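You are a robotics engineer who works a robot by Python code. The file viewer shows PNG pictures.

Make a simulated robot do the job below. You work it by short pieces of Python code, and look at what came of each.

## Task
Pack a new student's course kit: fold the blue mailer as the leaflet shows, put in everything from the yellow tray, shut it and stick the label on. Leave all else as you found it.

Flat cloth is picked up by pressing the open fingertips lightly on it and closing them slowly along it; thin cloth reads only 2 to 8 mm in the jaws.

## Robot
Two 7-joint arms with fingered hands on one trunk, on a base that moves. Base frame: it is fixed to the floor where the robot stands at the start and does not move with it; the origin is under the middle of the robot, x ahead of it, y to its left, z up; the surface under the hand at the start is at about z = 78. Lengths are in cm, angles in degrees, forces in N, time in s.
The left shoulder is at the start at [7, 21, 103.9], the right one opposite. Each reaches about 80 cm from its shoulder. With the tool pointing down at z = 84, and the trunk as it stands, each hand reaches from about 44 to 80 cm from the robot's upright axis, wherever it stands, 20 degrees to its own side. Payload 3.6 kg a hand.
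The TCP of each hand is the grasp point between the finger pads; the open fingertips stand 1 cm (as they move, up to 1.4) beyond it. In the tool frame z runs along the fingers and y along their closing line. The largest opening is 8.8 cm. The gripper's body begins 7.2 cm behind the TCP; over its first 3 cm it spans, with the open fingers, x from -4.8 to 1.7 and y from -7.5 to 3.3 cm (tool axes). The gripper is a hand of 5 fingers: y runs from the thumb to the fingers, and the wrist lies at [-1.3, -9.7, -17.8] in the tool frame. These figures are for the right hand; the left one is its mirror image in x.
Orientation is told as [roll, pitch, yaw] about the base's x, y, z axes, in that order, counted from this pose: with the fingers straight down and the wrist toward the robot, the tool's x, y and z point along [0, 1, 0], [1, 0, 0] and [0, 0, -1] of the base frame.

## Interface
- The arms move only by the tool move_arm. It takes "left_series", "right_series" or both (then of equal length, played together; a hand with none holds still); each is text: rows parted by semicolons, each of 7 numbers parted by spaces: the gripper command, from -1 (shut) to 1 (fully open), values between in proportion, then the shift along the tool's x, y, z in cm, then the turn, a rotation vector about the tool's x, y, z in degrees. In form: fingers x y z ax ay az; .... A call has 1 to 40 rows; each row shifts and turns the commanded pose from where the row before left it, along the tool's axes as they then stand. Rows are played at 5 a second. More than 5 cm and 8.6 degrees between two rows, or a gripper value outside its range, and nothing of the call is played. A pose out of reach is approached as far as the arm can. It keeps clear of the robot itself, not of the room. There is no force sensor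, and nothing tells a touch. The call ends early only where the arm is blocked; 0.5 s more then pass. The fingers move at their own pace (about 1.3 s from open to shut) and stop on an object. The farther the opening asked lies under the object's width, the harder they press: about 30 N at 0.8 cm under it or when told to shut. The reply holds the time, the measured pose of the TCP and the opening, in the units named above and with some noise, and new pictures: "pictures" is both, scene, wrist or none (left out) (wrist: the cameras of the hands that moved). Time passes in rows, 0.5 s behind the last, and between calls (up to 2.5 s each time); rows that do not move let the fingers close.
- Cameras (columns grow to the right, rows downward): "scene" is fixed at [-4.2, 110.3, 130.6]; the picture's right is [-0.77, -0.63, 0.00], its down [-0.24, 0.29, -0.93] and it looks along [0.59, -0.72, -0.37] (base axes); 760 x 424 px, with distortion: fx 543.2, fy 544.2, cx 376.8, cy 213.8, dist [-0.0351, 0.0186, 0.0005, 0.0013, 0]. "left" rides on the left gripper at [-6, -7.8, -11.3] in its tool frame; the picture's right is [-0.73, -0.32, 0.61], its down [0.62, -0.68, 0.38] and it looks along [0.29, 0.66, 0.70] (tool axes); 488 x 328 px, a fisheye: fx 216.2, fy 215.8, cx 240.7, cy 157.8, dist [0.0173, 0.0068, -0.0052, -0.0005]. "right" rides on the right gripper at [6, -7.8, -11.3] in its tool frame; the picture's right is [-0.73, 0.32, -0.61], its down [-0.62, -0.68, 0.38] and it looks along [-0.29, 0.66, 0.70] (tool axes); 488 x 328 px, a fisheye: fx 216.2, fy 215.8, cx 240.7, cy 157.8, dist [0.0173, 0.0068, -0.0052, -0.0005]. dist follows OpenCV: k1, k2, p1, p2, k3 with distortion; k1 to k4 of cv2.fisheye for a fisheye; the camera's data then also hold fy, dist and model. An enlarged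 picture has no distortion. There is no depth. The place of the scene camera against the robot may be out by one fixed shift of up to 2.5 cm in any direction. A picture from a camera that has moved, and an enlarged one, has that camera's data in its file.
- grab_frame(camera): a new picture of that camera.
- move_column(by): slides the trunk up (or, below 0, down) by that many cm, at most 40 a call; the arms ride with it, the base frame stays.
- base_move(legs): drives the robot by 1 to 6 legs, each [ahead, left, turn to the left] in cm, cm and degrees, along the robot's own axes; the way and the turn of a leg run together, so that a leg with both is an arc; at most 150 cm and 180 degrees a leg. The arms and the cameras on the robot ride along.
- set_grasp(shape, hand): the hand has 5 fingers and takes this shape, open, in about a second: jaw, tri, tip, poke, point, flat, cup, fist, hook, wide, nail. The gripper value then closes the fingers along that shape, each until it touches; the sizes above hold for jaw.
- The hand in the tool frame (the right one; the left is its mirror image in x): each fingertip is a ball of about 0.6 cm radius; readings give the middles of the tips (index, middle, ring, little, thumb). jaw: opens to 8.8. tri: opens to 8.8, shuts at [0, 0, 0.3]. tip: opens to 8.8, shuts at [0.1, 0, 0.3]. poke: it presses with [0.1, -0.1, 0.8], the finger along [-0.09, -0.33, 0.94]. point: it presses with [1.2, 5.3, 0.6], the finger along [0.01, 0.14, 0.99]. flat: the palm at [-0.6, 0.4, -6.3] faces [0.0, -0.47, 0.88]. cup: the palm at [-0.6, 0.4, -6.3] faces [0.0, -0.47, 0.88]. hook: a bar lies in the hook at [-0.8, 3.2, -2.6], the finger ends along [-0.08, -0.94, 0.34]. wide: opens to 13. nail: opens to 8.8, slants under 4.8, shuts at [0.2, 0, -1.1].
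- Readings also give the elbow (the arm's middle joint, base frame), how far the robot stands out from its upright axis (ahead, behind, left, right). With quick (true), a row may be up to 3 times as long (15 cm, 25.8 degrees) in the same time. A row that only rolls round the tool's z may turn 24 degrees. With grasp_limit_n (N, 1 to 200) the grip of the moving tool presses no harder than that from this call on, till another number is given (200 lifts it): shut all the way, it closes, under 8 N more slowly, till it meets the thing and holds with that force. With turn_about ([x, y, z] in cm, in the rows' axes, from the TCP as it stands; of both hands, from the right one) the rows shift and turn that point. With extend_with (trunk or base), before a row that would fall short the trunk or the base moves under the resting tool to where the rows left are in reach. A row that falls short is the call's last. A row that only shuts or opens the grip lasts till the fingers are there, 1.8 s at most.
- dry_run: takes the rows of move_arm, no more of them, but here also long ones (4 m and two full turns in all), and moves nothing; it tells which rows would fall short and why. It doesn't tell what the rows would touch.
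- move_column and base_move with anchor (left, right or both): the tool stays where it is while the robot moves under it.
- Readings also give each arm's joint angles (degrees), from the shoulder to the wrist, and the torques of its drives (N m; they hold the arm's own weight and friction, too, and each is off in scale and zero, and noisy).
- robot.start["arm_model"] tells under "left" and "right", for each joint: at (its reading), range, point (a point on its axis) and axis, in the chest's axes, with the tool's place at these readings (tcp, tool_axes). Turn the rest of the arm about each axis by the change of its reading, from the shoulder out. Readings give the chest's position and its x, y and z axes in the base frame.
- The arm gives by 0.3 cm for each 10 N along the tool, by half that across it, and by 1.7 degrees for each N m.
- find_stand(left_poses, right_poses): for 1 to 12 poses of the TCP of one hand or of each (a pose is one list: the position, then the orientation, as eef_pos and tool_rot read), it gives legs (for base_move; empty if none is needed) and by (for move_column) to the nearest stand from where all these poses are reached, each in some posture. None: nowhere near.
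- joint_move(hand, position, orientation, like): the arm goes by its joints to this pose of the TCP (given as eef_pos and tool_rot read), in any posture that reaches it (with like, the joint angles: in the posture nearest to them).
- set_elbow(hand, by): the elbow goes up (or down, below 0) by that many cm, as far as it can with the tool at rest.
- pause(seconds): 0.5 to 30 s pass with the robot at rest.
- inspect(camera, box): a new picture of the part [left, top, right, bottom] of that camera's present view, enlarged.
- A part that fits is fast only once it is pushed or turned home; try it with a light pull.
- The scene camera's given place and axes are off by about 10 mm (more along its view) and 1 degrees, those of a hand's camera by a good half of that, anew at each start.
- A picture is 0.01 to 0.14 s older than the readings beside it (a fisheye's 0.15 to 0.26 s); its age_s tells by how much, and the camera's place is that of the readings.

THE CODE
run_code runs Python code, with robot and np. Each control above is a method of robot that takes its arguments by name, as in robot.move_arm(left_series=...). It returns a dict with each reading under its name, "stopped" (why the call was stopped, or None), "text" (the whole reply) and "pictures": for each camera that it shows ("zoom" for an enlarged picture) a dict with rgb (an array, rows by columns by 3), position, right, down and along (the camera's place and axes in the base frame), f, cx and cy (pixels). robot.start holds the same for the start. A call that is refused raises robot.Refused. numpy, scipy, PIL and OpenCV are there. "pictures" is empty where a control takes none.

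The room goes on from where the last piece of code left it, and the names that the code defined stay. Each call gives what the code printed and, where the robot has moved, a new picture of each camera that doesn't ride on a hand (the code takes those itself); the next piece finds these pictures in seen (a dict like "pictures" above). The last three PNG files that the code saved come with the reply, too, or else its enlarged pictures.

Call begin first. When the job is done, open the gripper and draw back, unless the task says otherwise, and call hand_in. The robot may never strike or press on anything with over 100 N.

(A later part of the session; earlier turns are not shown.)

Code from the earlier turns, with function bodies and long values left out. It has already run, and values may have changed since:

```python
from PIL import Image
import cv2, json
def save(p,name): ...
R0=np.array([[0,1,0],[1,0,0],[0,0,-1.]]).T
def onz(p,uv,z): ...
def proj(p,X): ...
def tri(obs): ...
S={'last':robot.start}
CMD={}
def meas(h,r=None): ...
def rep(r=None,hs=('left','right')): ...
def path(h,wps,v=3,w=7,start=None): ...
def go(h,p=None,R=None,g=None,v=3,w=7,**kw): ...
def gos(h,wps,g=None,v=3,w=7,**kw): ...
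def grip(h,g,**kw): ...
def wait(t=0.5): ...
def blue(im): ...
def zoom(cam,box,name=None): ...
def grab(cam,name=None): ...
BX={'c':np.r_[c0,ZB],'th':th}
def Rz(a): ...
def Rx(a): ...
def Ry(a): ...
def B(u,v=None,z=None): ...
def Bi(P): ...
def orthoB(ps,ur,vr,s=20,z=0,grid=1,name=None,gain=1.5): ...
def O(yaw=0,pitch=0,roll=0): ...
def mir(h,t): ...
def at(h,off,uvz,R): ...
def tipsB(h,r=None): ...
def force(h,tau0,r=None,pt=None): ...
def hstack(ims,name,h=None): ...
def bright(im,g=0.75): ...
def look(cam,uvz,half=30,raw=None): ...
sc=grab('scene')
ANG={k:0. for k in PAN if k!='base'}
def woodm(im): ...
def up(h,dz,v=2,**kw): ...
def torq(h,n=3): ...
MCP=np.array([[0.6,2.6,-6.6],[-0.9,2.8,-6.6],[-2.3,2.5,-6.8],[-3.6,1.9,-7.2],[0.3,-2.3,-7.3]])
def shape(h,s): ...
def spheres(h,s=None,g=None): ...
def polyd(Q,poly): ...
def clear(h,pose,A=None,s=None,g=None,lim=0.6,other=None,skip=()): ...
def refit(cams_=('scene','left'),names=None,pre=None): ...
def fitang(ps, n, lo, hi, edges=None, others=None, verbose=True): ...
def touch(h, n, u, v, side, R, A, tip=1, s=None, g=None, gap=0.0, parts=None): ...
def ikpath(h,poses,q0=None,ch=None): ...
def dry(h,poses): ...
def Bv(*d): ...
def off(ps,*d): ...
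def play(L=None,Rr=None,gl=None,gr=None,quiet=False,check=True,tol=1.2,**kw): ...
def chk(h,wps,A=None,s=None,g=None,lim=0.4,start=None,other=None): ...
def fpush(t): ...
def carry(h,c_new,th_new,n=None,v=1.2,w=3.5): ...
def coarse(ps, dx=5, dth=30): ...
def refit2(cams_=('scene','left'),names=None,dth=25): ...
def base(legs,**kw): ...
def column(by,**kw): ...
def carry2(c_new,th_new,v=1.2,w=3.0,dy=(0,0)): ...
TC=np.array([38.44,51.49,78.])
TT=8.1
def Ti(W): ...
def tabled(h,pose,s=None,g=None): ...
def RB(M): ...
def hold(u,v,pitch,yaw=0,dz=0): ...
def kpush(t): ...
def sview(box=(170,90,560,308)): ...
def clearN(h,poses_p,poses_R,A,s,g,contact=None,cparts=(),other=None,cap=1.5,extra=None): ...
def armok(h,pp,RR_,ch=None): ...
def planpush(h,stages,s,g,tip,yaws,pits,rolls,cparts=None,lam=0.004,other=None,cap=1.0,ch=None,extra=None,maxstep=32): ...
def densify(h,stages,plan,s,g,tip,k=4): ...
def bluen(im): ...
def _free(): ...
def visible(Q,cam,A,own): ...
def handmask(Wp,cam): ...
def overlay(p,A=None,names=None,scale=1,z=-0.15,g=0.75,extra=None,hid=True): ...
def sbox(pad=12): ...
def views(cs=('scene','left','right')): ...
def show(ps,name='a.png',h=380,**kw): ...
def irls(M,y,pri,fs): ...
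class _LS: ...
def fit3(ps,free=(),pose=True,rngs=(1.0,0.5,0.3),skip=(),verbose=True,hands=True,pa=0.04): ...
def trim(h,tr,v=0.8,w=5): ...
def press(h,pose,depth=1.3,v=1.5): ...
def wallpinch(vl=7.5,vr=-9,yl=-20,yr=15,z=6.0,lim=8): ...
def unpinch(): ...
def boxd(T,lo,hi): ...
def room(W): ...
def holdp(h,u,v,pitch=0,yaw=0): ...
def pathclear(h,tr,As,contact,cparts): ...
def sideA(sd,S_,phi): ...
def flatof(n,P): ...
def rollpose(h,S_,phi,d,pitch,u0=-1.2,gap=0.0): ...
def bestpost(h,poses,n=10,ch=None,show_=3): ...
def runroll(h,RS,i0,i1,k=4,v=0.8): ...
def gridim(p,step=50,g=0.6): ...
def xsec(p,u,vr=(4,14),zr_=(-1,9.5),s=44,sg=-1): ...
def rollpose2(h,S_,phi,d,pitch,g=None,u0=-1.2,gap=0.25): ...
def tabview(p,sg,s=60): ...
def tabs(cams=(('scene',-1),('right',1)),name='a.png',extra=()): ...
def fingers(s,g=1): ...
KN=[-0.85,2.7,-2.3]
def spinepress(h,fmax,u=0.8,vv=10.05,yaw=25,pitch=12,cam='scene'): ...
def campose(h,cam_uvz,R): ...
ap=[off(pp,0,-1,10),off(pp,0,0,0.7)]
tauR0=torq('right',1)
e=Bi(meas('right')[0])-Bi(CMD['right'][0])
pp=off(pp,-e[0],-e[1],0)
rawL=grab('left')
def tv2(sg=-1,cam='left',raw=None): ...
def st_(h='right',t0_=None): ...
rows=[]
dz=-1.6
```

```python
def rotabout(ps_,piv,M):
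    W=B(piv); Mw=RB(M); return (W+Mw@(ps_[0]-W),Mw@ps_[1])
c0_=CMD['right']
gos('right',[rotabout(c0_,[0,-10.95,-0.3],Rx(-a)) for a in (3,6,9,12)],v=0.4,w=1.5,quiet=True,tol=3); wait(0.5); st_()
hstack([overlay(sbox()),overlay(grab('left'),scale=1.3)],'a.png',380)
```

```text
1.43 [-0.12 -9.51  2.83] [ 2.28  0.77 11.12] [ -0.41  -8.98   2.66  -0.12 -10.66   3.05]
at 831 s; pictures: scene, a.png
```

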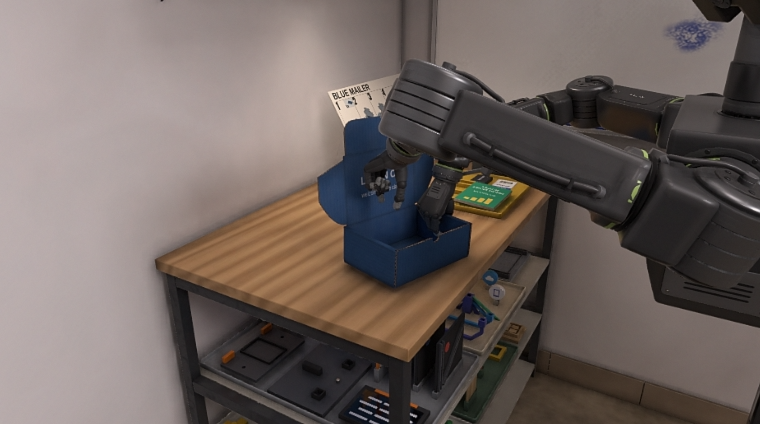

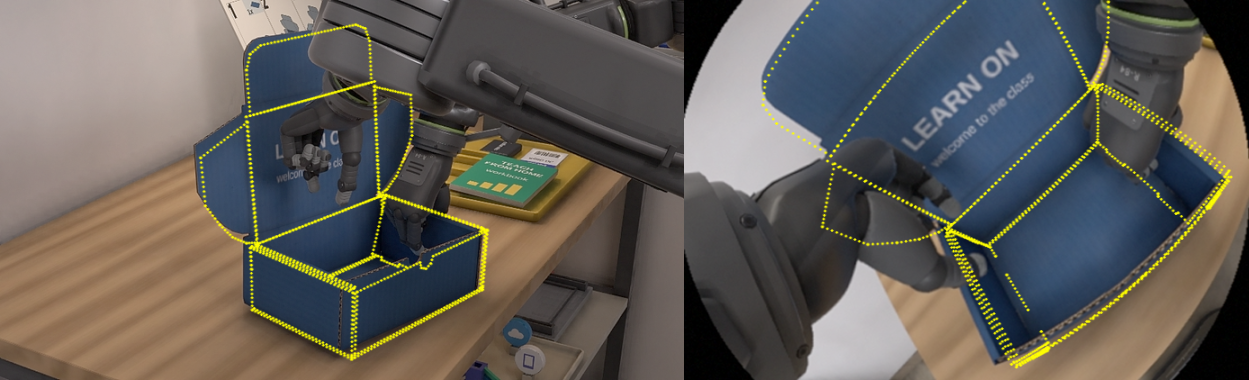

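```python
print(S['last']['right_fingertips'])
gos('right',[rotabout(c0_,[0,-10.95,-0.3],Rx(-14))],v=0.4,w=1.5,quiet=True,tol=3)
for g in (-0.6,-0.2,0.2): grip('right',g,quiet=True,tol=3)
print(S['last']['right_fingertips'])
gos('right',[off(CMD['right'],0,0.8,0.5),off(CMD['right'],0,0.9,4),off(CMD['right'],0,0.9,9)],v=0.7,quiet=True,tol=3)
gos('right',[(B(-4,-18,17),O(50,-5))],quiet=True,grasp_limit_n=200); wait(1)
ANG.update(PR=82,IR=98)
ps=views(); fit3(ps,[],rngs=(1.5,1,0.6,0.3)); fit3(ps,['F','K'],rngs=(0.5,0.3))
Image.fromarray(np.vstack([tabview(look('scene',[0,-10,0.5],36),-1),tabview(look('left',[0,-10,0.5],40),-1)])).save('a.png'); show(ps[:2],'b.png')
```

```text
[[0.28, 0.56, 0.01], [-0.75, -0.2, -4.92], [-2.09, -0.43, -5.81], [-3.08, -0.51, -5.87], [0.01, -1.17, 0.11]]
[[0.0, 3.17, 0.32], [-0.7, -0.31, -3.95], [-2.1, -0.62, -4.71], [-3.04, -0.76, -5.21], [-0.01, -3.31, 0.18]]
fit3 865 0.094 [56.48 27.21] -9.68 
fit3 862 0.089 [56.5  27.17] -9.71 F=88.3(122) K=85.3(4)
at 841 s; pictures: scene, a.png, b.png
```

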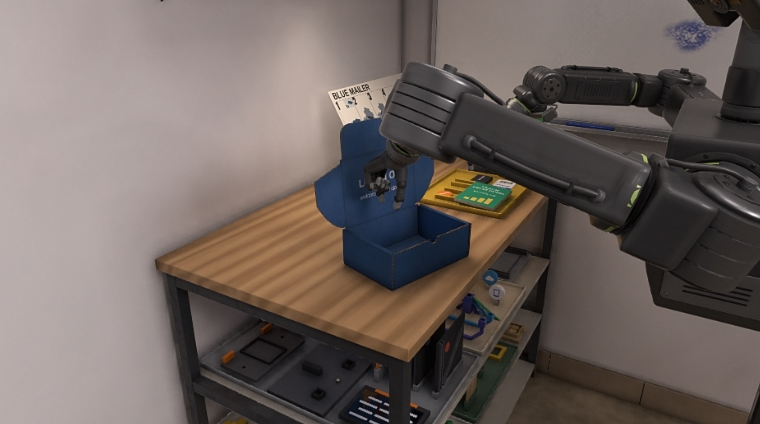

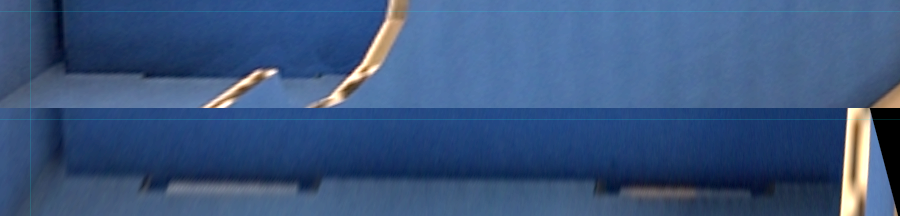

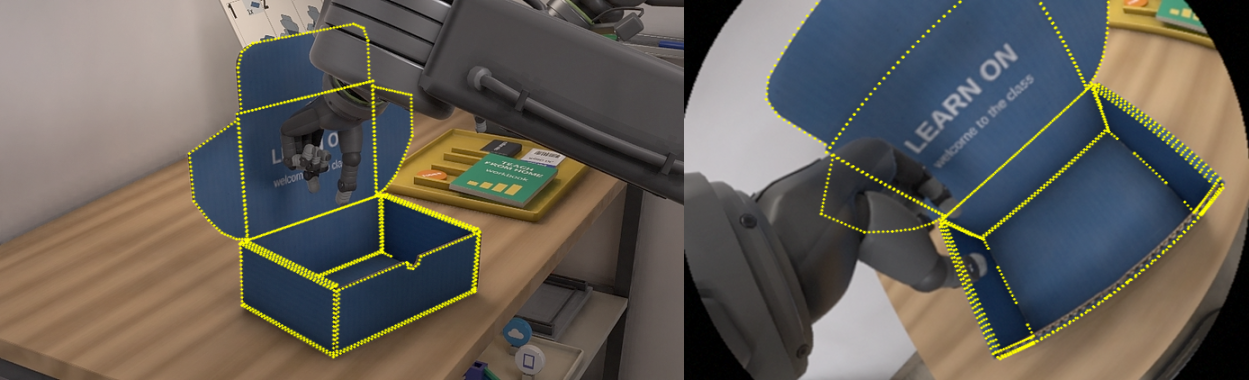

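```python
ANG.update(PR=90,IR=90)
gos('left',[(B(-4,18,19),O(-15))],quiet=True)
gos('right',[(B(0,-20,9),O(45))],quiet=True); wait(0.7)
z=look('right',[3.8,10,0.3],11)
Image.fromarray(tabview(look('right',[0,10,0.5],38),1)).save('a.png')
hstack([bright(z['rgb'],0.5),bright(look('scene',[3.8,-10,0.3],36)['rgb'][111:311,260:500],0.5)],'b.png',380)
```

```text
at 844 s; pictures: scene, a.png, b.png
```

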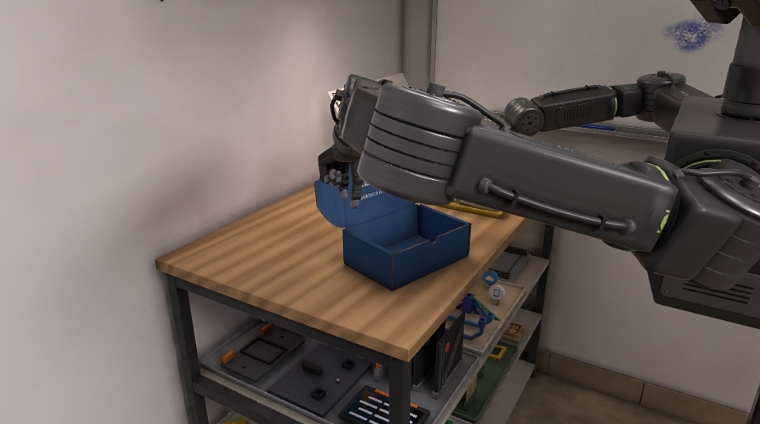

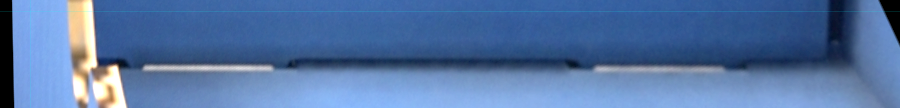

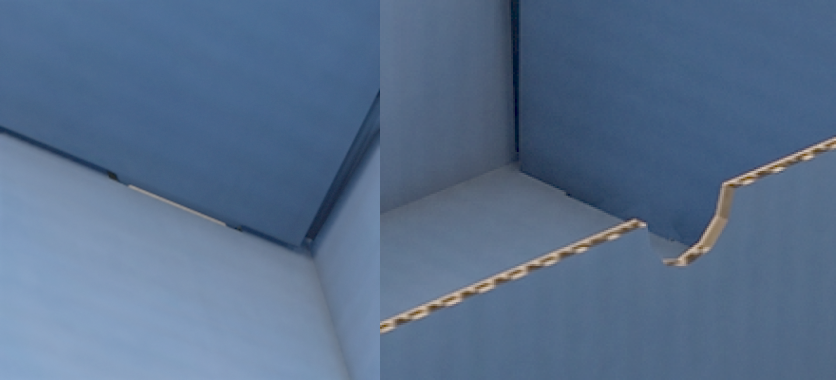

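```python
grip('left',1,quiet=True)
ps=views(); fit3(ps,[],rngs=(0.4,0.25))
def spinepress(h,fmax,u=0.8,vv=10.25,yaw=25,pitch=12,cam='scene'):
    sg=-1 if h=='right' else 1
    p1=at(h,KN,[u,sg*vv,7.25+0.68],O(-sg*yaw,pitch)); print(clear(h,p1,lim=0.3))
    gos(h,[off(p1,0,0,5),off(p1,0,0,0.8)],v=1.5,quiet=True); t0_=torq(h,1)
    e=Bi(meas(h)[0])-Bi(CMD[h][0]); p1=off(p1,-e[0],-e[1],0)
    raw=sc if cam=='scene' else grab(cam)
    tv=lambda: tabview(look(cam,[0,sg*10,0.5],38,raw),sg)
    rows=[tv()]; dz=0.3
    for i in range(12):
        dz-=0.4; gos(h,[off(p1,0,0,dz)],v=0.5,quiet=True,tol=4.5)
        p,R=meas(h); kn=p+R@mir(h,KN); f=force(h,t0_,pt=kn); print(round(dz,2),Bi(kn),Rz(-BX['th'])@f)
        if f[2]>fmax or Bi(kn)[2]<7.35: break
    wait(1); rows.append(tv())
    gos(h,[off(p1,0,0,0.5)],v=0.4,quiet=True,tol=4); gos(h,[off(p1,0,0,5)],v=1.5,quiet=True); wait(1); rows.append(tv())
    Image.fromarray(np.vstack(rows)).save('a.png')
spinepress('left',37,cam='right')
```

```text
fit3 588 0.06 [56.5  27.08] -9.91 
IL/mid1:-0.2 IL/mid2:-0.2 PL/mid1:-0.2 PL/mid2:-0.2 SL/mid1:0.1 SL/mid2:0.1 | other 24.6 idx1-idx1 | zmin 4.7 idx3
-0.1 [ 0.7  10.25  7.82] [ 0.51 -0.24 -0.36]
-0.5 [ 0.95 10.26  7.87] [0.11 0.6  6.38]
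-0.9 [ 0.78 10.13  7.71] [ 0.18  0.42 12.42]
-1.3 [ 0.77 10.1   7.69] [ 0.74  1.09 19.83]
-1.7 [ 0.81 10.17  7.66] [-1.07  1.67 26.61]
-2.1 [ 0.97 10.12  7.7 ] [-2.88  3.14 33.24]
-2.5 [ 0.97 10.1   7.7 ] [-3.67  2.95 39.69]
at 863 s; pictures: scene, a.png
```

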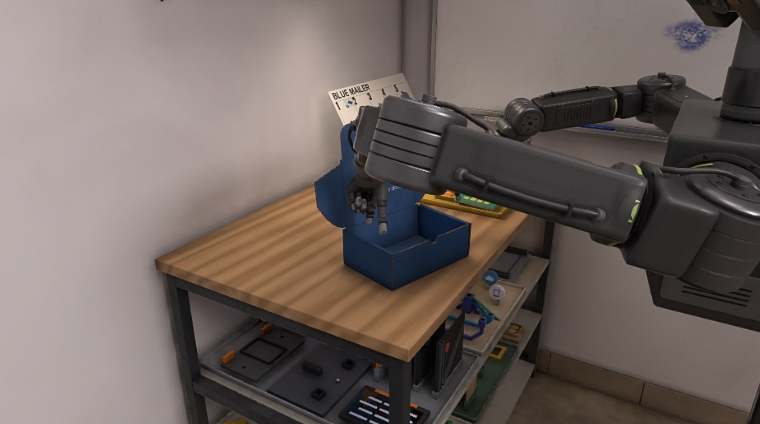

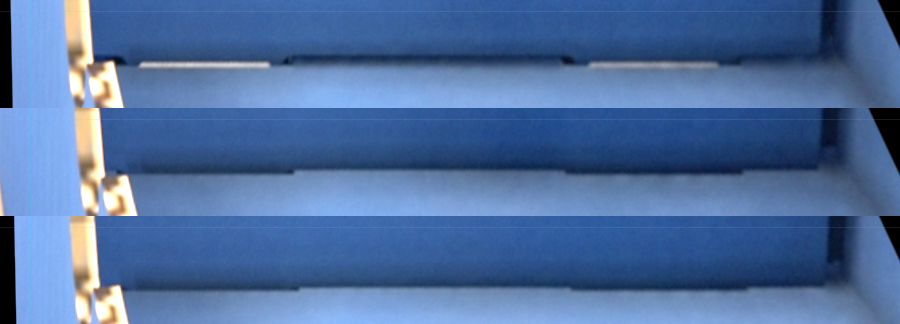

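```python
ANG.update(PL=90,IL=90)
gos('left',[(B(-10,24,22),O(-10))],quiet=True)
gos('right',[(B(-8,-24,20),O(30))],quiet=True)
go('left',[42,58,100],[0,0,-10],quiet=True)
base([[2,-12,0]])
shape('right','fist')
def Tw(a,b=None,z=None):
    P=np.array(a if b is None else [a,b,z],float); return P@Rz(TT).T+TC
def OT(yaw=0,pitch=0,roll=0): return Rz(TT+yaw)@Ry(pitch)@Rx(roll)@R0
gos('right',[(Tw(18,-76,17),OT(0,5))]); wait(1)
pr=grab('right'); V1=[zoom('right',b) for b in ([40,60,240,300],[60,150,170,260],[130,170,240,290],[90,70,200,180],[170,100,280,220])]
save(pr,'a.png')
def orthoT(ps,ar,br,s,z,name=None,grid=1,gain=1.3):
    sv=dict(BX); BX['c']=TC.copy(); BX['th']=TT
    try: I=orthoB(ps,ar,br,s,z,grid,name,gain)
    finally: BX.update(sv)
    return I
orthoT([pr]+V1,(0,34),(-101,-52),22,1.5,'b.png');
```

```text
base [2.61, 16.58, 7.8] [2.54, 16.7, 107.75] None
R [ 66.89 -21.41  94.85] [0.3 5.1 8.1] w 0.0 err [-0.08 -0.19 -0.15] [ 0.3  0.1 -0. ] q [102  67 -97  74  90 -64   7]
at 876 s; pictures: scene, a.png, b.png
```

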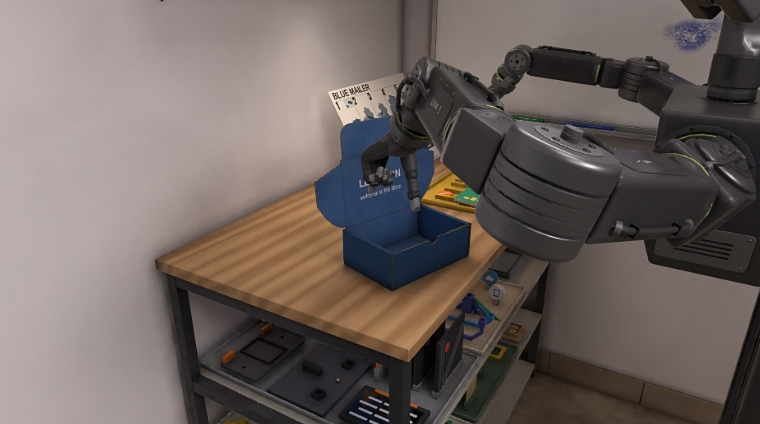

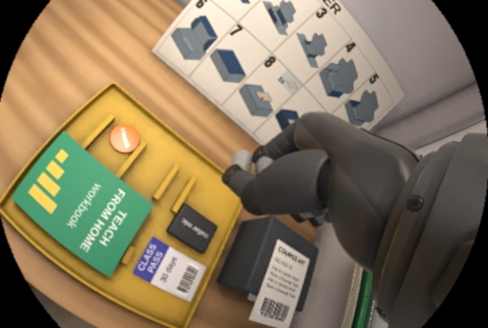

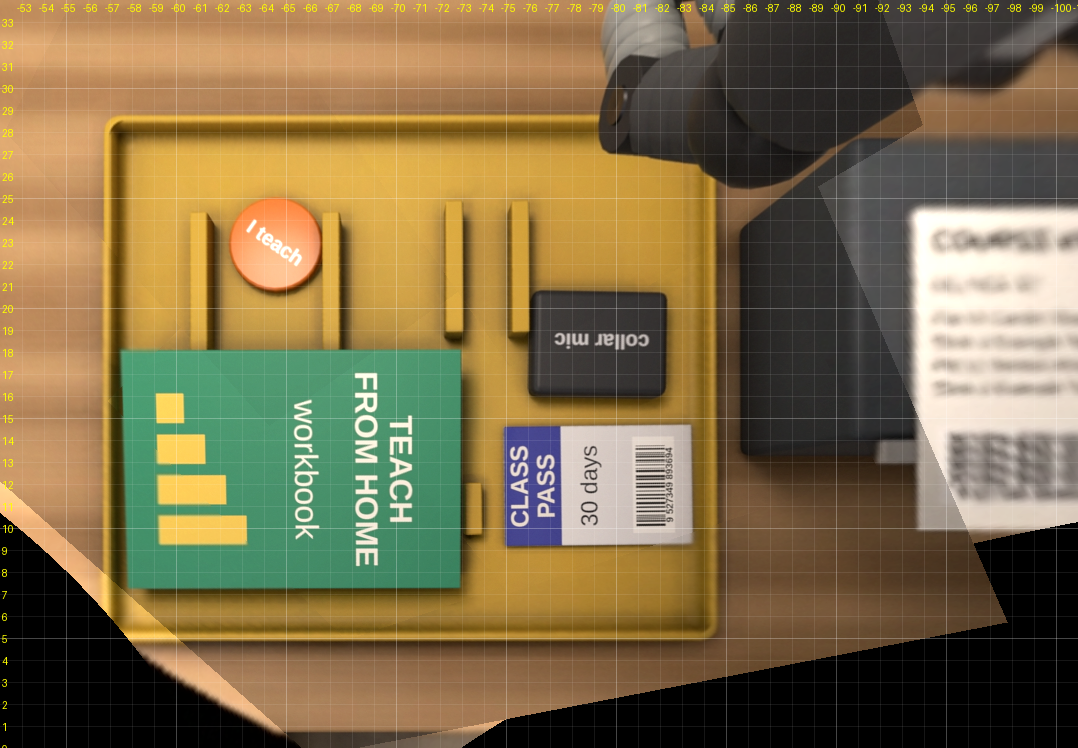

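```python
gos('right',[(Tw(8,-82,13),OT(15,-15))]); wait(1)
pr2=grab('right')
def lookT(cam,abz,half,raw):
    H,W=raw['rgb'].shape[:2]; u,v=proj(raw,Tw(abz))[0]; hw,hh=(half*1.79,half) if cam=='scene' else (half,half)
    return zoom(cam,[max(0,u-hw),max(0,v-hh),min(W,u+hw),min(H,v+hh)])
V2=[lookT('right',[13,-78,1],42,pr2),lookT('right',[12,-66,1],55,pr2),lookT('right',[22,-66,1],32,pr2)]
hstack([bright(v['rgb']) for v in V2],'a.png',488); save(pr2,'b.png')
```

```text
R [ 57.81 -28.65  90.8 ] [  0.1 -15.   23.2] w 0.0 err [-0.1  -0.09 -0.2 ] [0.1 0.  0.1] q [ 93  96 -97  91 115 -39 -33]
at 878 s; pictures: scene, a.png, b.png
```

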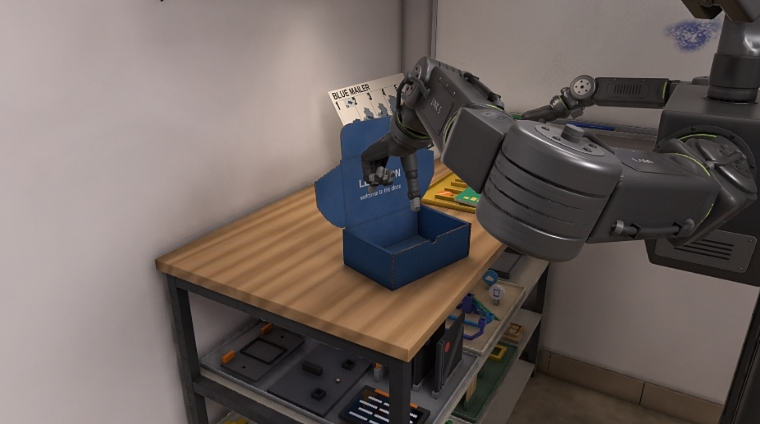

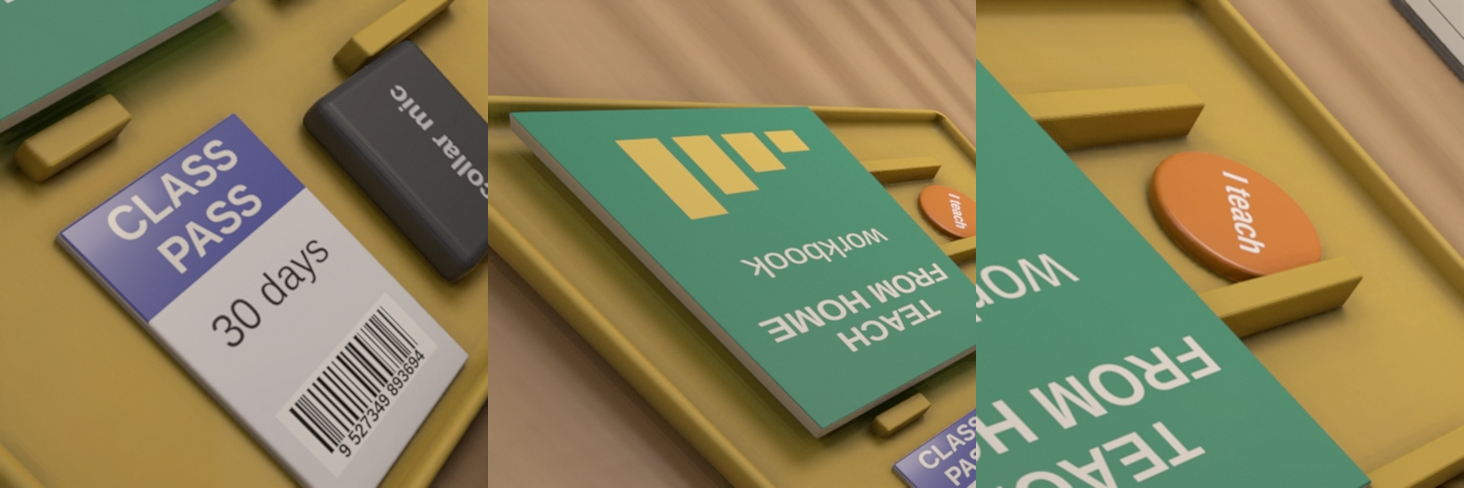

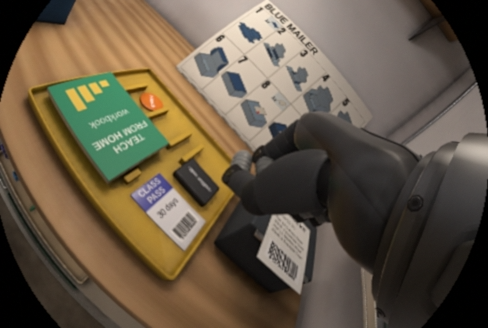

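```python
def patchT(p,a,b,z,ha,hb,s=20):
    A,Bm=np.meshgrid(np.arange(a+ha,a-ha,-1/s),np.arange(b+hb,b-hb,-1/s),indexing='ij')
    uv=proj(p,Tw(np.c_[A.ravel(),Bm.ravel(),np.full(A.size,z)])).astype(np.float32)
    return cv2.remap(p['rgb'],uv[:,0].reshape(A.shape),uv[:,1].reshape(A.shape),cv2.INTER_LINEAR)
def sweep(p1,p2,a,b,ha,hb,z0=1.5,zs=np.arange(-0.3,3.5,0.05)):
    d=Tw(a,b,z0)-p1['position']; out=[]
    for z in zs:
        c=Ti(p1['position']+d*((78+z-p1['position'][2])/d[2]))
        A=patchT(p1,c[0],c[1],z,ha,hb).astype(np.float32).mean(2); Bm=patchT(p2,c[0],c[1],z,ha+0.3,hb+0.3).astype(np.float32).mean(2)
        r=cv2.matchTemplate(Bm,A,cv2.TM_CCOEFF_NORMED); m=r[5:8,:] if False else r
        out.append((r[r.shape[0]//2,r.shape[1]//2],z,c[0],c[1],r.max()))
    o=max(out); return np.array(o)
pr_=V1[0]
print('card',sweep(V1[2],V2[0],12,-79,2,3))
print('mic',sweep(V1[2],V2[0],18.5,-78.3,1,1.2))
print('book',sweep(V1[1],V2[1],12.5,-68,3,2.5)); print('book2',sweep(V1[0],V2[1],12.5,-61,3,2))
print('badge',sweep(V1[3],V2[2],23,-64.5,1.3,1.3))
print('rib s',sweep(V1[2],V2[0],10.8,-73.6,1.4,0.45)); print('rib l',sweep(V1[3],V2[2],23.5,-61.2,1.3,0.6))
print('label',sweep(pr,pr2,14,-98,3,3,zs=np.arange(4,12,0.05)))
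Image.new('RGB',(8,8)).save('a.png')
```

```text
card [  0.7    0.85  12.02 -79.22   0.97]
mic [  0.46   1.95  18.38 -78.16   0.97]
book [  0.47   2.55  12.45 -68.07   0.71]
book2 [  0.9    2.45  12.46 -61.3    0.94]
badge [  0.52   1.    23.21 -64.4    0.89]
rib s [  0.84   1.15  10.79 -73.65   0.9 ]
rib l [  0.95   1.5   23.5  -61.2    0.99]
label [  0.92   7.55  13.4  -91.84   0.95]
at 878 s; pictures: a.png
```

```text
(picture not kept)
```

```python
def stereo(p1,p2,a,b,ha,hb,z,s=30):
    for it in range(3):
        A=patchT(p1,a,b,z,ha,hb,s).astype(np.float32); Bm=patchT(p2,a,b,z,ha+0.8,hb+0.8,s).astype(np.float32)
        r=cv2.matchTemplate(Bm,A,cv2.TM_CCOEFF_NORMED); _,mx,_,loc=cv2.minMaxLoc(r)
        a2=a+0.8-loc[1]/s; b2=b+0.8-loc[0]/s
        X,res=tri([(p1,proj(p1,Tw(a,b,z))[0]),(p2,proj(p2,Tw(a2,b2,z))[0])]); T=Ti(X)
        a,b,z=Ti(onz(p1,proj(p1,Tw(a,b,z)),78+T[2])[0])
    return T,res[0].round(2),round(mx,2)
print('card',stereo(V1[2],V2[0],12,-79.2,2,3,0.7))
print('mic',stereo(V1[2],V2[0],18.4,-77.8,0.8,1.0,1.9))
print('book',stereo(V1[1],V2[1],12.5,-68,3,2.5,2.5)); print('book2',stereo(V1[0],V2[1],12.5,-61.3,3,2,2.5))
print('badge',stereo(V1[3],V2[2],23.2,-64.4,1.1,1.1,1.0))
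print('rib s',stereo(V1[2],V2[0],10.8,-73.65,1.4,0.45,1.1)); print('rib l',stereo(V1[3],V2[2],23.5,-61.2,1.3,0.6,1.5))
print('label',stereo(pr,pr2,13.4,-91.8,2.5,2.5,7.5))
hstack([orthoT(V1,(6,24),(-86,-71),30,0.7),orthoT(V1,(17,29),(-70,-58),45,1.0)],'a.png')
```

```text
card (array([ 12.02, -79.23,   0.77]), np.float64(0.05), 0.97)
mic (array([ 18.46, -77.9 ,   1.79]), np.float64(0.07), 0.98)
book (array([ 12.53, -68.04,   2.45]), np.float64(0.05), 0.72)
book2 (array([ 12.53, -61.33,   2.47]), np.float64(0.05), 0.95)
badge (array([ 23.21, -64.46,   1.04]), np.float64(0.06), 0.91)
rib s (array([ 10.82, -73.66,   1.27]), np.float64(0.04), 0.93)
rib l (array([ 23.44, -61.31,   1.69]), np.float64(0.05), 0.98)
label (array([ 13.4 , -91.84,   7.52]), np.float64(0.04), 0.94)
at 878 s; pictures: a.png
```

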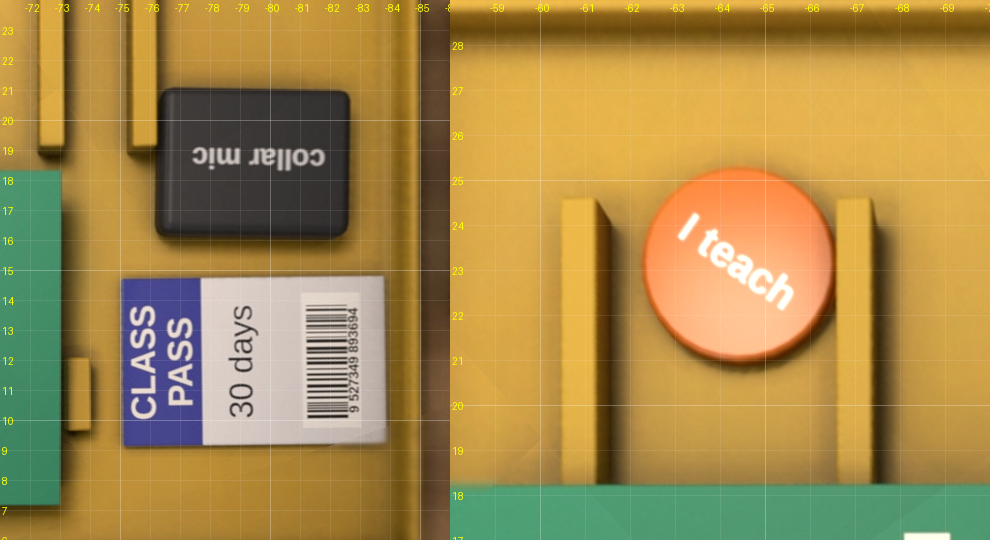

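```python
gos('right',[(Tw(12,-68,14),OT(0,0))],quiet=True)
shape('right','wide')
for g in (1,0.85,0.7,0.55):
    grip('right',g,quiet=True); r=wait(0.5); print(g,r['right_gripper_width'],r['right_fingertips'])
def rectfit(ps,maskf,z,ar,br,s=20):
    I=np.array(orthoT(ps,ar,br,s,z,grid=0,gain=1)); m=maskf(I).astype(np.uint8)
    m=cv2.morphologyEx(m,cv2.MORPH_OPEN,np.ones((3,3),np.uint8))
    cs,_=cv2.findContours(m,cv2.RETR_EXTERNAL,cv2.CHAIN_APPROX_NONE); c=max(cs,key=cv2.contourArea)
    bx=cv2.boxPoints(cv2.minAreaRect(c)); P=np.c_[ar[1]-bx[:,1]/s,br[1]-bx[:,0]/s]; return P
green=lambda I:(I[...,1].astype(int)-I[...,0]>20)
for ps_ in (V1[:1],[V2[1],pr2]): 
    P=rectfit(ps_,green,2.46,(4,22),(-76,-55)); print(P.round(2).tolist(),P.mean(0))
Image.new('RGB',(8,8)).save('a.png')
```

```text
1 12.91 [[0.54, 6.94, -1.19], [-0.89, 7.13, -1.15], [-2.43, 7.05, -1.42], [-3.85, 6.42, -3.08], [0.03, -7.13, -1.25]]
0.85 11.97 [[0.44, 6.52, -0.78], [-0.88, 6.69, -0.72], [-2.25, 6.58, -1.05], [-3.77, 6.17, -2.86], [-0.02, -6.6, -0.79]]
0.7 11.07 [[0.54, 6.08, -0.44], [-0.85, 6.11, -0.46], [-2.29, 6.17, -0.66], [-3.54, 5.84, -2.39], [-0.03, -6.06, -0.45]]
0.55 10.04 [[0.59, 5.57, -0.12], [-0.96, 5.61, 0.01], [-2.15, 5.65, -0.32], [-3.59, 5.41, -2.08], [-0.04, -5.63, -0.2]]
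[[17.8799991607666, -57.88999938964844], [17.950000762939453, -72.79000091552734], [7.449999809265137, -72.83999633789062], [7.389999866485596, -57.939998626708984]] [ 12.67 -65.37]
[[18.200000762939453, -57.900001525878906], [18.200000762939453, -72.94999694824219], [7.25, -72.94999694824219], [7.25, -57.900001525878906]] [ 12.73 -65.43]
at 887 s; pictures: scene, a.png
```

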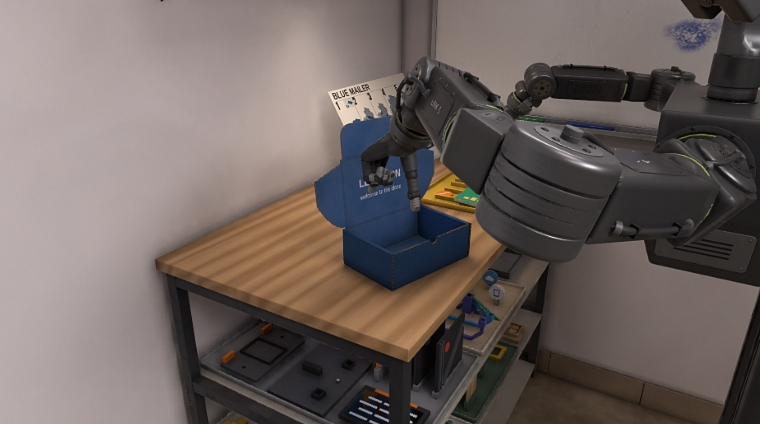

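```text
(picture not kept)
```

```python
import inspect as _i
ps=grab('scene'); pr=grab('right'); pl=grab('left')
from PIL import Image
Image.fromarray(ps['rgb']).save('s.png');Image.fromarray(pr['rgb']).resize((976,656)).save('r.png');Image.fromarray(pl['rgb']).resize((976,656)).save('l.png')
```

```text
at 887 s; pictures: s.png, r.png, l.png
```

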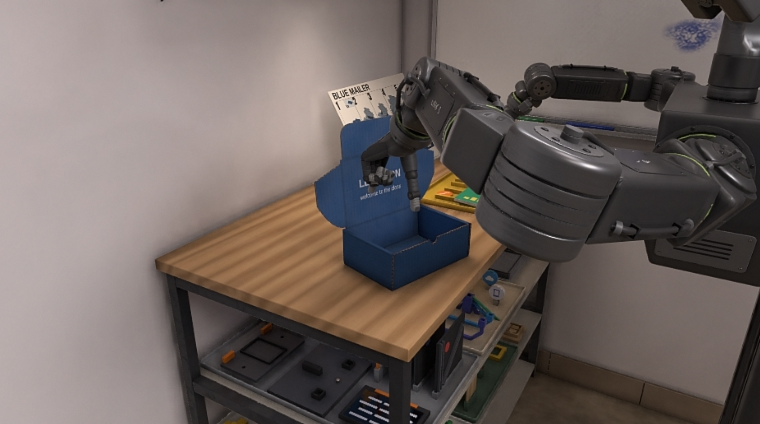

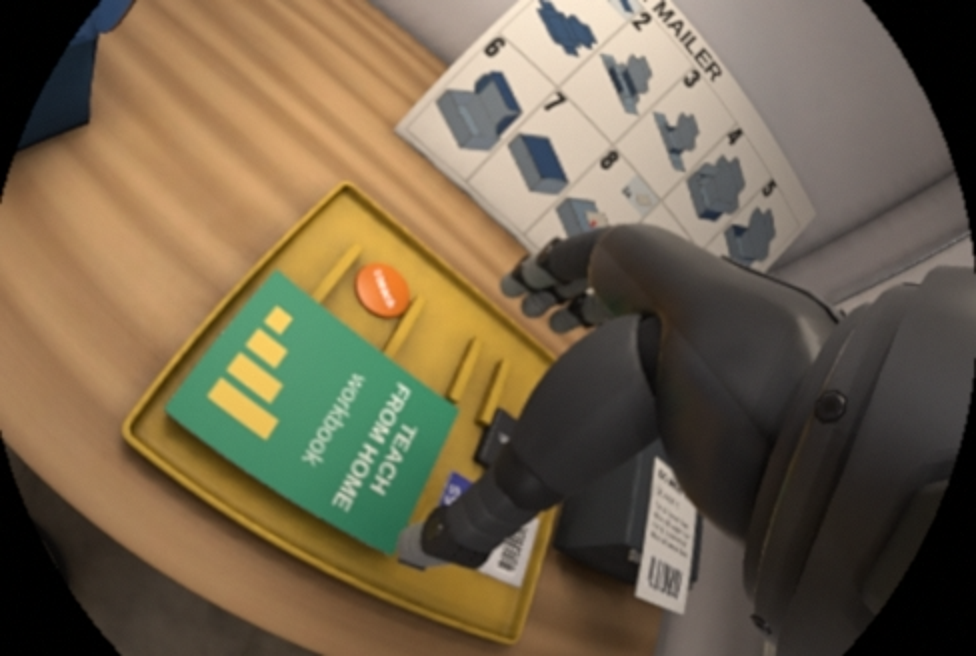

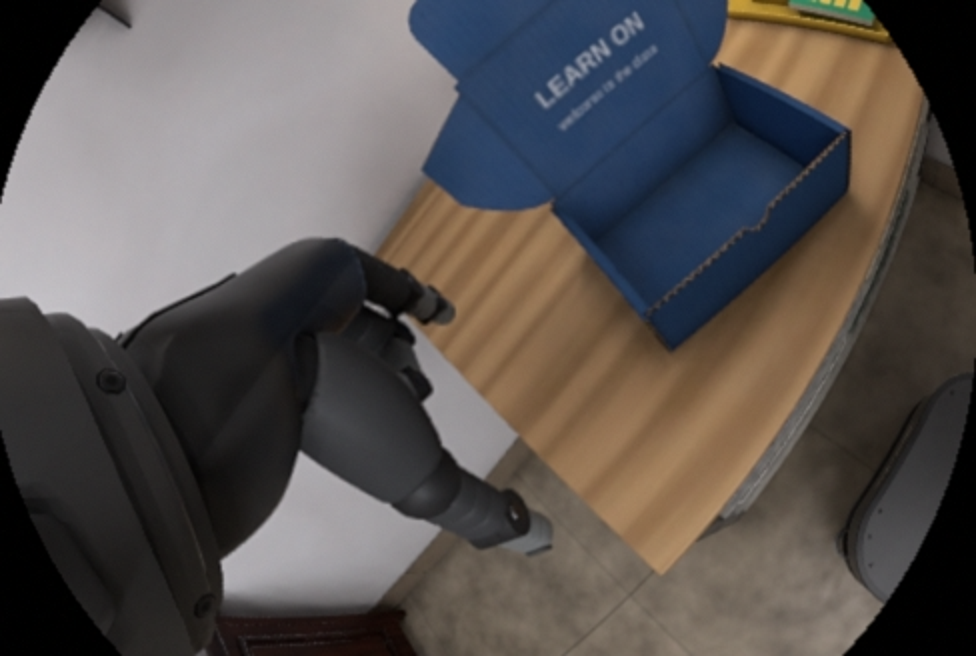

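```python
print(MCP)
print(fingers('wide',1).round(1)); print(fingers('jaw',1).round(1))
r=wait(0.5); print(r['text'])
```

```text
[[ 0.6  2.6 -6.6]
 [-0.9  2.8 -6.6]
 [-2.3  2.5 -6.8]
 [-3.6  1.9 -7.2]
 [ 0.3 -2.3 -7.3]]
[[[ 0.6  5.4 -4.3]
  [ 0.5  6.6 -2.3]
  [ 0.5  7.  -1.2]]

 [[-0.9  6.4 -4.5]
  [-0.9  7.2 -2.3]
  [-0.9  7.1 -1.1]]

 [[-2.3  5.9 -4.6]
  [-2.3  6.9 -2.6]
  [-2.3  7.1 -1.4]]

 [[-3.6  4.8 -5.3]
  [-3.7  5.9 -4. ]
  [-3.7  6.4 -3. ]]

 [[ 0.1 -3.9 -4.3]
  [ 0.  -5.6 -2. ]
  [ 0.  -7.1 -1.3]]]
[[[ 0.6  4.  -3. ]
  [ 0.5  4.5 -0.8]
  [ 0.5  4.8  0.2]]

 [[-0.9  5.4 -3.2]
  [-0.9  5.5 -0.8]
  [-0.9  5.   0.3]]

 [[-2.3  4.9 -3.4]
  [-2.3  5.2 -1.1]
  [-2.3  5.   0. ]]

 [[-3.6  4.  -4.4]
  [-3.6  4.6 -2.6]
  [-3.6  4.8 -1.6]]

 [[ 0.1 -3.9 -4.2]
  [ 0.  -4.5 -1.3]
  [ 0.  -5.   0.1]]]
time_s: 887.8
left_eef_pos: [45.54, 46.55, 99.98]
left_tool_rot: [0.1, 0.1, -10.0]
left_gripper_width: 8.24
left_shape: tip
left_fingertips: [[-0.07, 4.89, 0.15], [0.75, -0.26, -4.0], [2.1, -0.58, -4.69], [3.12, -0.67, -5.15], [-0.04, -5.01, 0.07]]
left_joint angles: [125.5, 70.6, -110.0, 124.2, 84.9, -64.8, 38.4]
left_joint torques: [8.27, -4.19, 5.79, -2.06, -0.28, 0.4, -0.02]
left_elbow: [13.18, 67.45, 114.76]
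right_eef_pos: [59.79, -14.06, 92.11]
right_tool_rot: [-0.2, -0.2, 7.9]
right_gripper_width: 10.04
right_shape: wide
right_fingertips: [[0.59, 5.57, -0.12], [-0.96, 5.61, 0.01], [-2.15, 5.65, -0.32], [-3.59, 5.41, -2.08], [-0.04, -5.63, -0.2]]
right_joint angles: [93.2, 79.0, -90.2, 107.2, 72.2, -60.4, 32.8]
right_joint torques: [7.71, -0.55, 7.47, -0.03, -0.2, 0.42, 0.06]
right_elbow: [24.82, -31.47, 108.42]
trunk travel left (down, up): [-61.5, 32.5]
robot x, y, heading: [2.61, 16.58, 7.8]
stands out: [59.5, 26.7, 56.0, 56.9]
chest position: [2.55, 16.45, 107.94]
chest axes: [[0.9905, 0.1377, -0.0022], [-0.1377, 0.9905, 0.0003], [0.0022, 0.0, 1.0]]
at 888 s; pictures: scene
```

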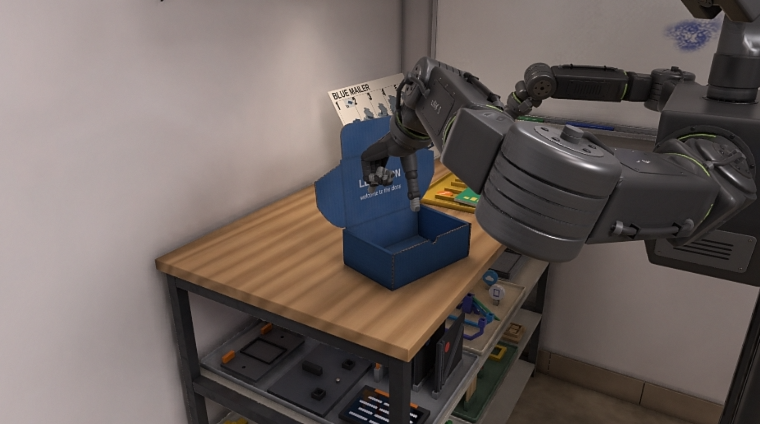

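```python
_fing2=fingers
def fingers(s,g=1):
    if s=='wide':
        y=np.interp(g,[0.37,0.55,0.7,0.85,1],[5.0,5.6,6.1,6.6,7.1]); t=(y-5)/2.1
        return _fing2('jaw',1)*(1-t)+_fing2('wide',1)*t
    return _fing2(s,g)
tiny=lambda: Image.fromarray(np.zeros((8,8,3),np.uint8)).save('t.png')
gp=(Tw(12.67,-63.3,1.75),OT(0,0))
for u in (0,0.2,-0.2):
  for g in (0.63,0.72):
    print(u,g,clear('right',(B(u,2.0,0.55),O(0,0)),s='wide',g=g,lim=0.8))
wps=[(Tw(12.67,-63.3,8),OT(0,0)),gp,(Tw(12.67,-63.3,12),OT(0,0)),(B(-2,-16,11),O(8,0)),(B(0,2,11),O(0,0)),(B(0,2,0.55),O(0,0))]
t=path('right',wps)
o=ikpath('right',t)
for k in range(0,len(o),3): print(k,round(o[k][0],2),round(o[k][1]),o[k][2].round())
print(o[-1])
chk('right',wps[2:],s='wide',g=0.63,start=wps[1],lim=1.0)
tiny()
```

```text
0 0.63 F/thb3:0.6 K/idx3:0.7 K/mid2:0.3 K/mid3:0.3 K/ring2:0.6 K/ring3:0.6 base/idx3:0.3 base/mid3:0.2 base/ring3:0.5 base/thb3:0.4 | other 9.5 cam-idx3 | zmin 0.5 mid3
0 0.72 F/thb3:0.3 K/idx3:0.4 K/mid1:0.7 K/mid2:0.1 K/mid3:0.1 K/ring2:0.4 K/ring3:0.3 base/idx3:0.5 base/mid3:0.4 base/ring3:0.7 base/thb3:0.6 | other 9.5 cam-idx3 | zmin 0.7 mid3
0.2 0.63 F/thb3:0.8 K/idx3:0.5 K/mid1:0.6 K/mid2:0.1 K/mid3:0.1 K/ring2:0.4 K/ring3:0.4 base/idx3:0.3 base/mid3:0.2 base/ring3:0.5 base/thb3:0.4 | other 9.5 cam-idx3 | zmin 0.5 mid3
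0.2 0.72 F/thb3:0.5 K/idx2:0.6 K/idx3:0.2 K/lit3:0.8 K/mid1:0.5 K/mid2:-0.1 K/mid3:-0.1 K/ring2:0.2 K/ring3:0.1 base/idx3:0.5 base/mid3:0.4 base/ring3:0.7 base/thb3:0.6 | other 9.5 cam-idx3 | zmin 0.7 mid3
-0.2 0.63 F/thb3:0.4 K/mid2:0.5 K/mid3:0.5 base/idx3:0.3 base/mid3:0.2 base/ring3:0.5 base/thb3:0.4 | other 9.5 cam-idx3 | zmin 0.5 mid3
-0.2 0.72 F/thb3:0.1 K/idx3:0.6 K/mid2:0.3 K/mid3:0.3 K/ring2:0.6 K/ring3:0.5 base/idx3:0.5 base/mid3:0.4 base/ring3:0.7 base/thb3:0.6 | other 9.5 cam-idx3 | zmin 0.7 mid3
0 0.0 22 [ 90.  77. -90. 108.  69. -59.  37.]
3 0.0 27 [ 80.  72. -89. 109.  58. -54.  46.]
6 0.0 28 [ 74.  72. -85. 108.  56. -53.  47.]
9 0.0 19 [ 84.  73. -83. 110.  65. -62.  42.]
12 0.0 12 [ 95.  65. -97. 120.  58. -69.  65.]
15 0.0 10 [ 110.   50. -115.  124.   57.  -71.   90.]
18 0.0 11 [ 117.   29. -122.  120.   64.  -70.  108.]
21 0.0 12 [ 117.   13. -122.  105.   72.  -69.  110.]
24 0.0 11 [ 113.   -1. -121.   85.   79.  -70.  107.]
27 0.0 11 [ 101.   -1. -120.   82.   67.  -70.  111.]
(np.float64(2.215634591320402e-14), np.float64(10.204902756555754), array([  96.25,   -1.37, -119.82,   80.63,   62.87,  -70.8 ,  111.47]))
chk right {'lid': (0.7, 'mid2', 0.91), 'F': (0.6, 'thb3', 1.0), 'K': (0.3, 'mid2', 1.0), 'base': (0.2, 'mid3', 1.0)} other (6.2, 'cam', 'idx2') z (0.5, 'mid3')
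at 888 s; pictures: t.png
```

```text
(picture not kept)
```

```python
go('left',CMD['left'][0]+[1,6,2],quiet=True)
go('right',Tw(12.67,-63.3,5.5),OT(0,0),g=0.88)
print(np.array([Ti(meas('right')[0]+meas('right')[1]@np.array(t)) for t in S['last']['right_fingertips']]).round(2))
wait(0.5)
p=grab('right'); Image.fromarray(p['rgb']).resize((976,656)).save('r.png')
I=orthoT([p],(3,28),(-76,-54),30,2.46,'o.png')
```

```text
R [59.74 -9.58 83.28] [-0.2 -0.1  8. ] w 12.23 err [-0.16 -0.19 -0.22] [-0.2 -0.1 -0.1] q [ 83  73 -95 109  57 -52  48]
[[ 19.08 -62.93   6.14]
 [ 19.25 -64.32   6.11]
 [ 19.1  -65.72   6.43]
 [ 18.77 -67.32   8.12]
 [  5.77 -63.38   6.31]]
at 891 s; pictures: scene, r.png, o.png
```

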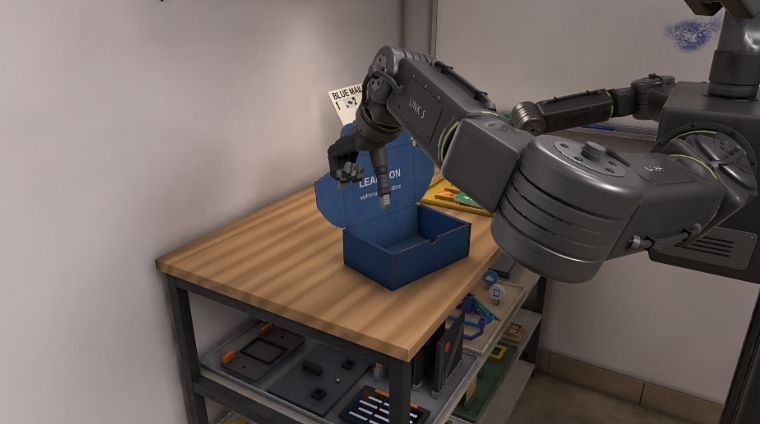

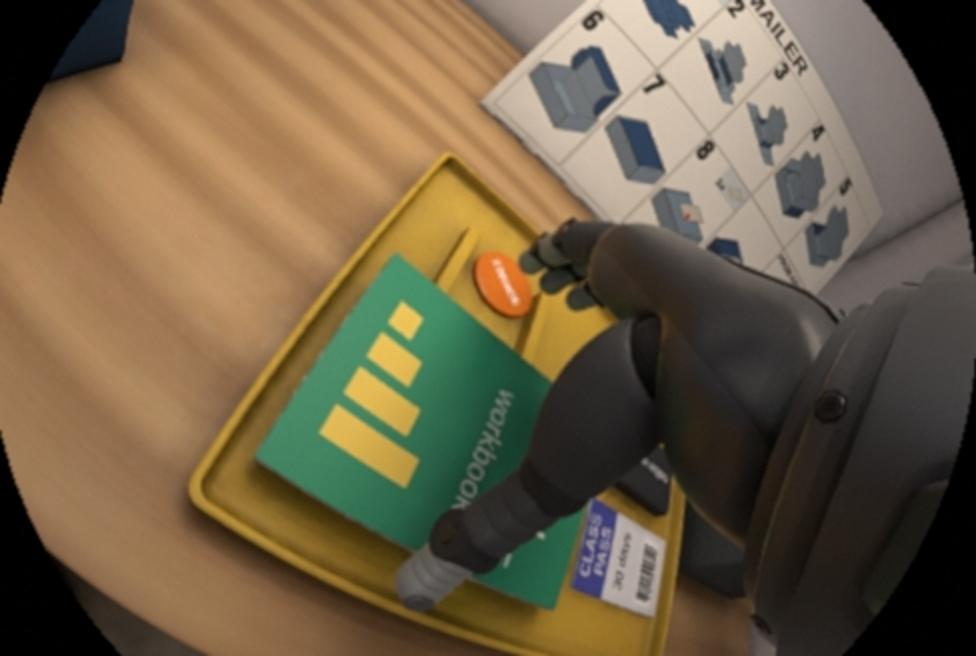

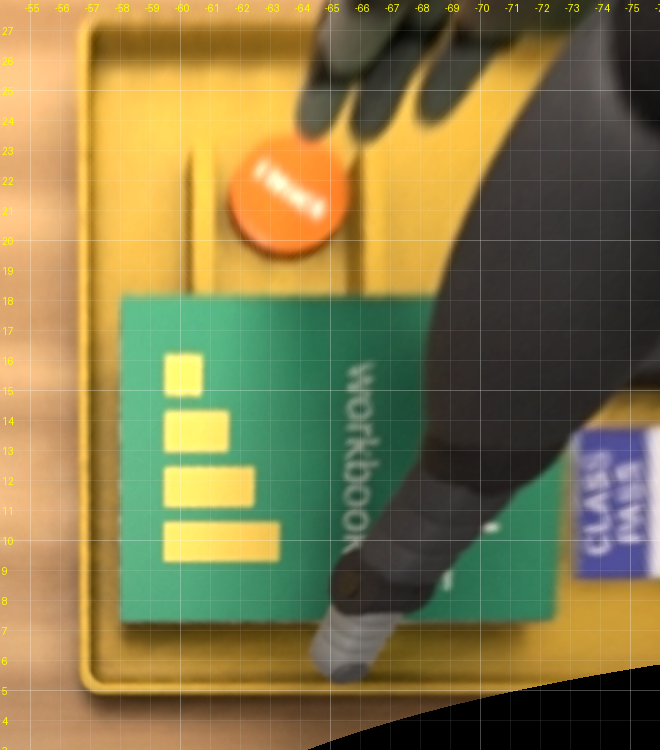

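```python
def tipsT(h):
    p,R=meas(h); return np.array([Ti(p+R@np.array(t)) for t in S['last'][h+'_fingertips']]).round(2)
go('right',Tw(12.85,-63.1,1.95),OT(0,0),g=0.85,v=1.2)
print(tipsT('right'))
grip('right',0.3,grasp_limit_n=15)
wait(0.5)
print(tipsT('right')); rep()
p=grab('right'); Image.fromarray(p['rgb']).resize((976,656)).save('r.png')
```

```text
R [60.11 -9.26 79.85] [-0.2 -0.1  7.9] w 12.01 err [ 0.06 -0.09 -0.1 ] [-0.2 -0.1 -0.2] q [ 79  71 -95 107  53 -49  50]
[[ 19.49 -62.68   2.65]
 [ 19.52 -64.13   2.56]
 [ 19.54 -65.59   2.85]
 [ 19.13 -67.01   4.7 ]
 [  6.35 -63.21   2.66]]
R [59.99 -9.2  79.99] [-0.3 -0.2  7.9] w 9.7 err [-0.06 -0.03  0.04] [-0.3 -0.2 -0.2] q [ 79  71 -95 107  53 -49  50]
[[ 18.39 -62.68   2.24]
 [ 18.2  -64.03   1.98]
 [ 18.13 -65.43   2.29]
 [ 17.39 -66.77   3.57]
 [  6.89 -63.1    2.33]]
L [ 46.55  52.51 102.07] [  0.   -0.1 -10. ] w 8.24 err [ 0.02 -0.05  0.09] [-0.1 -0.2  0. ] q [ 126   75 -107  115   91  -68   24]
R [59.99 -9.19 80.04] [-0.3 -0.2  7.9] w 9.48 err [-0.06 -0.02  0.09] [-0.3 -0.2 -0.2] q [ 79  71 -95 107  54 -49  50]
at 893 s; pictures: scene, r.png
```

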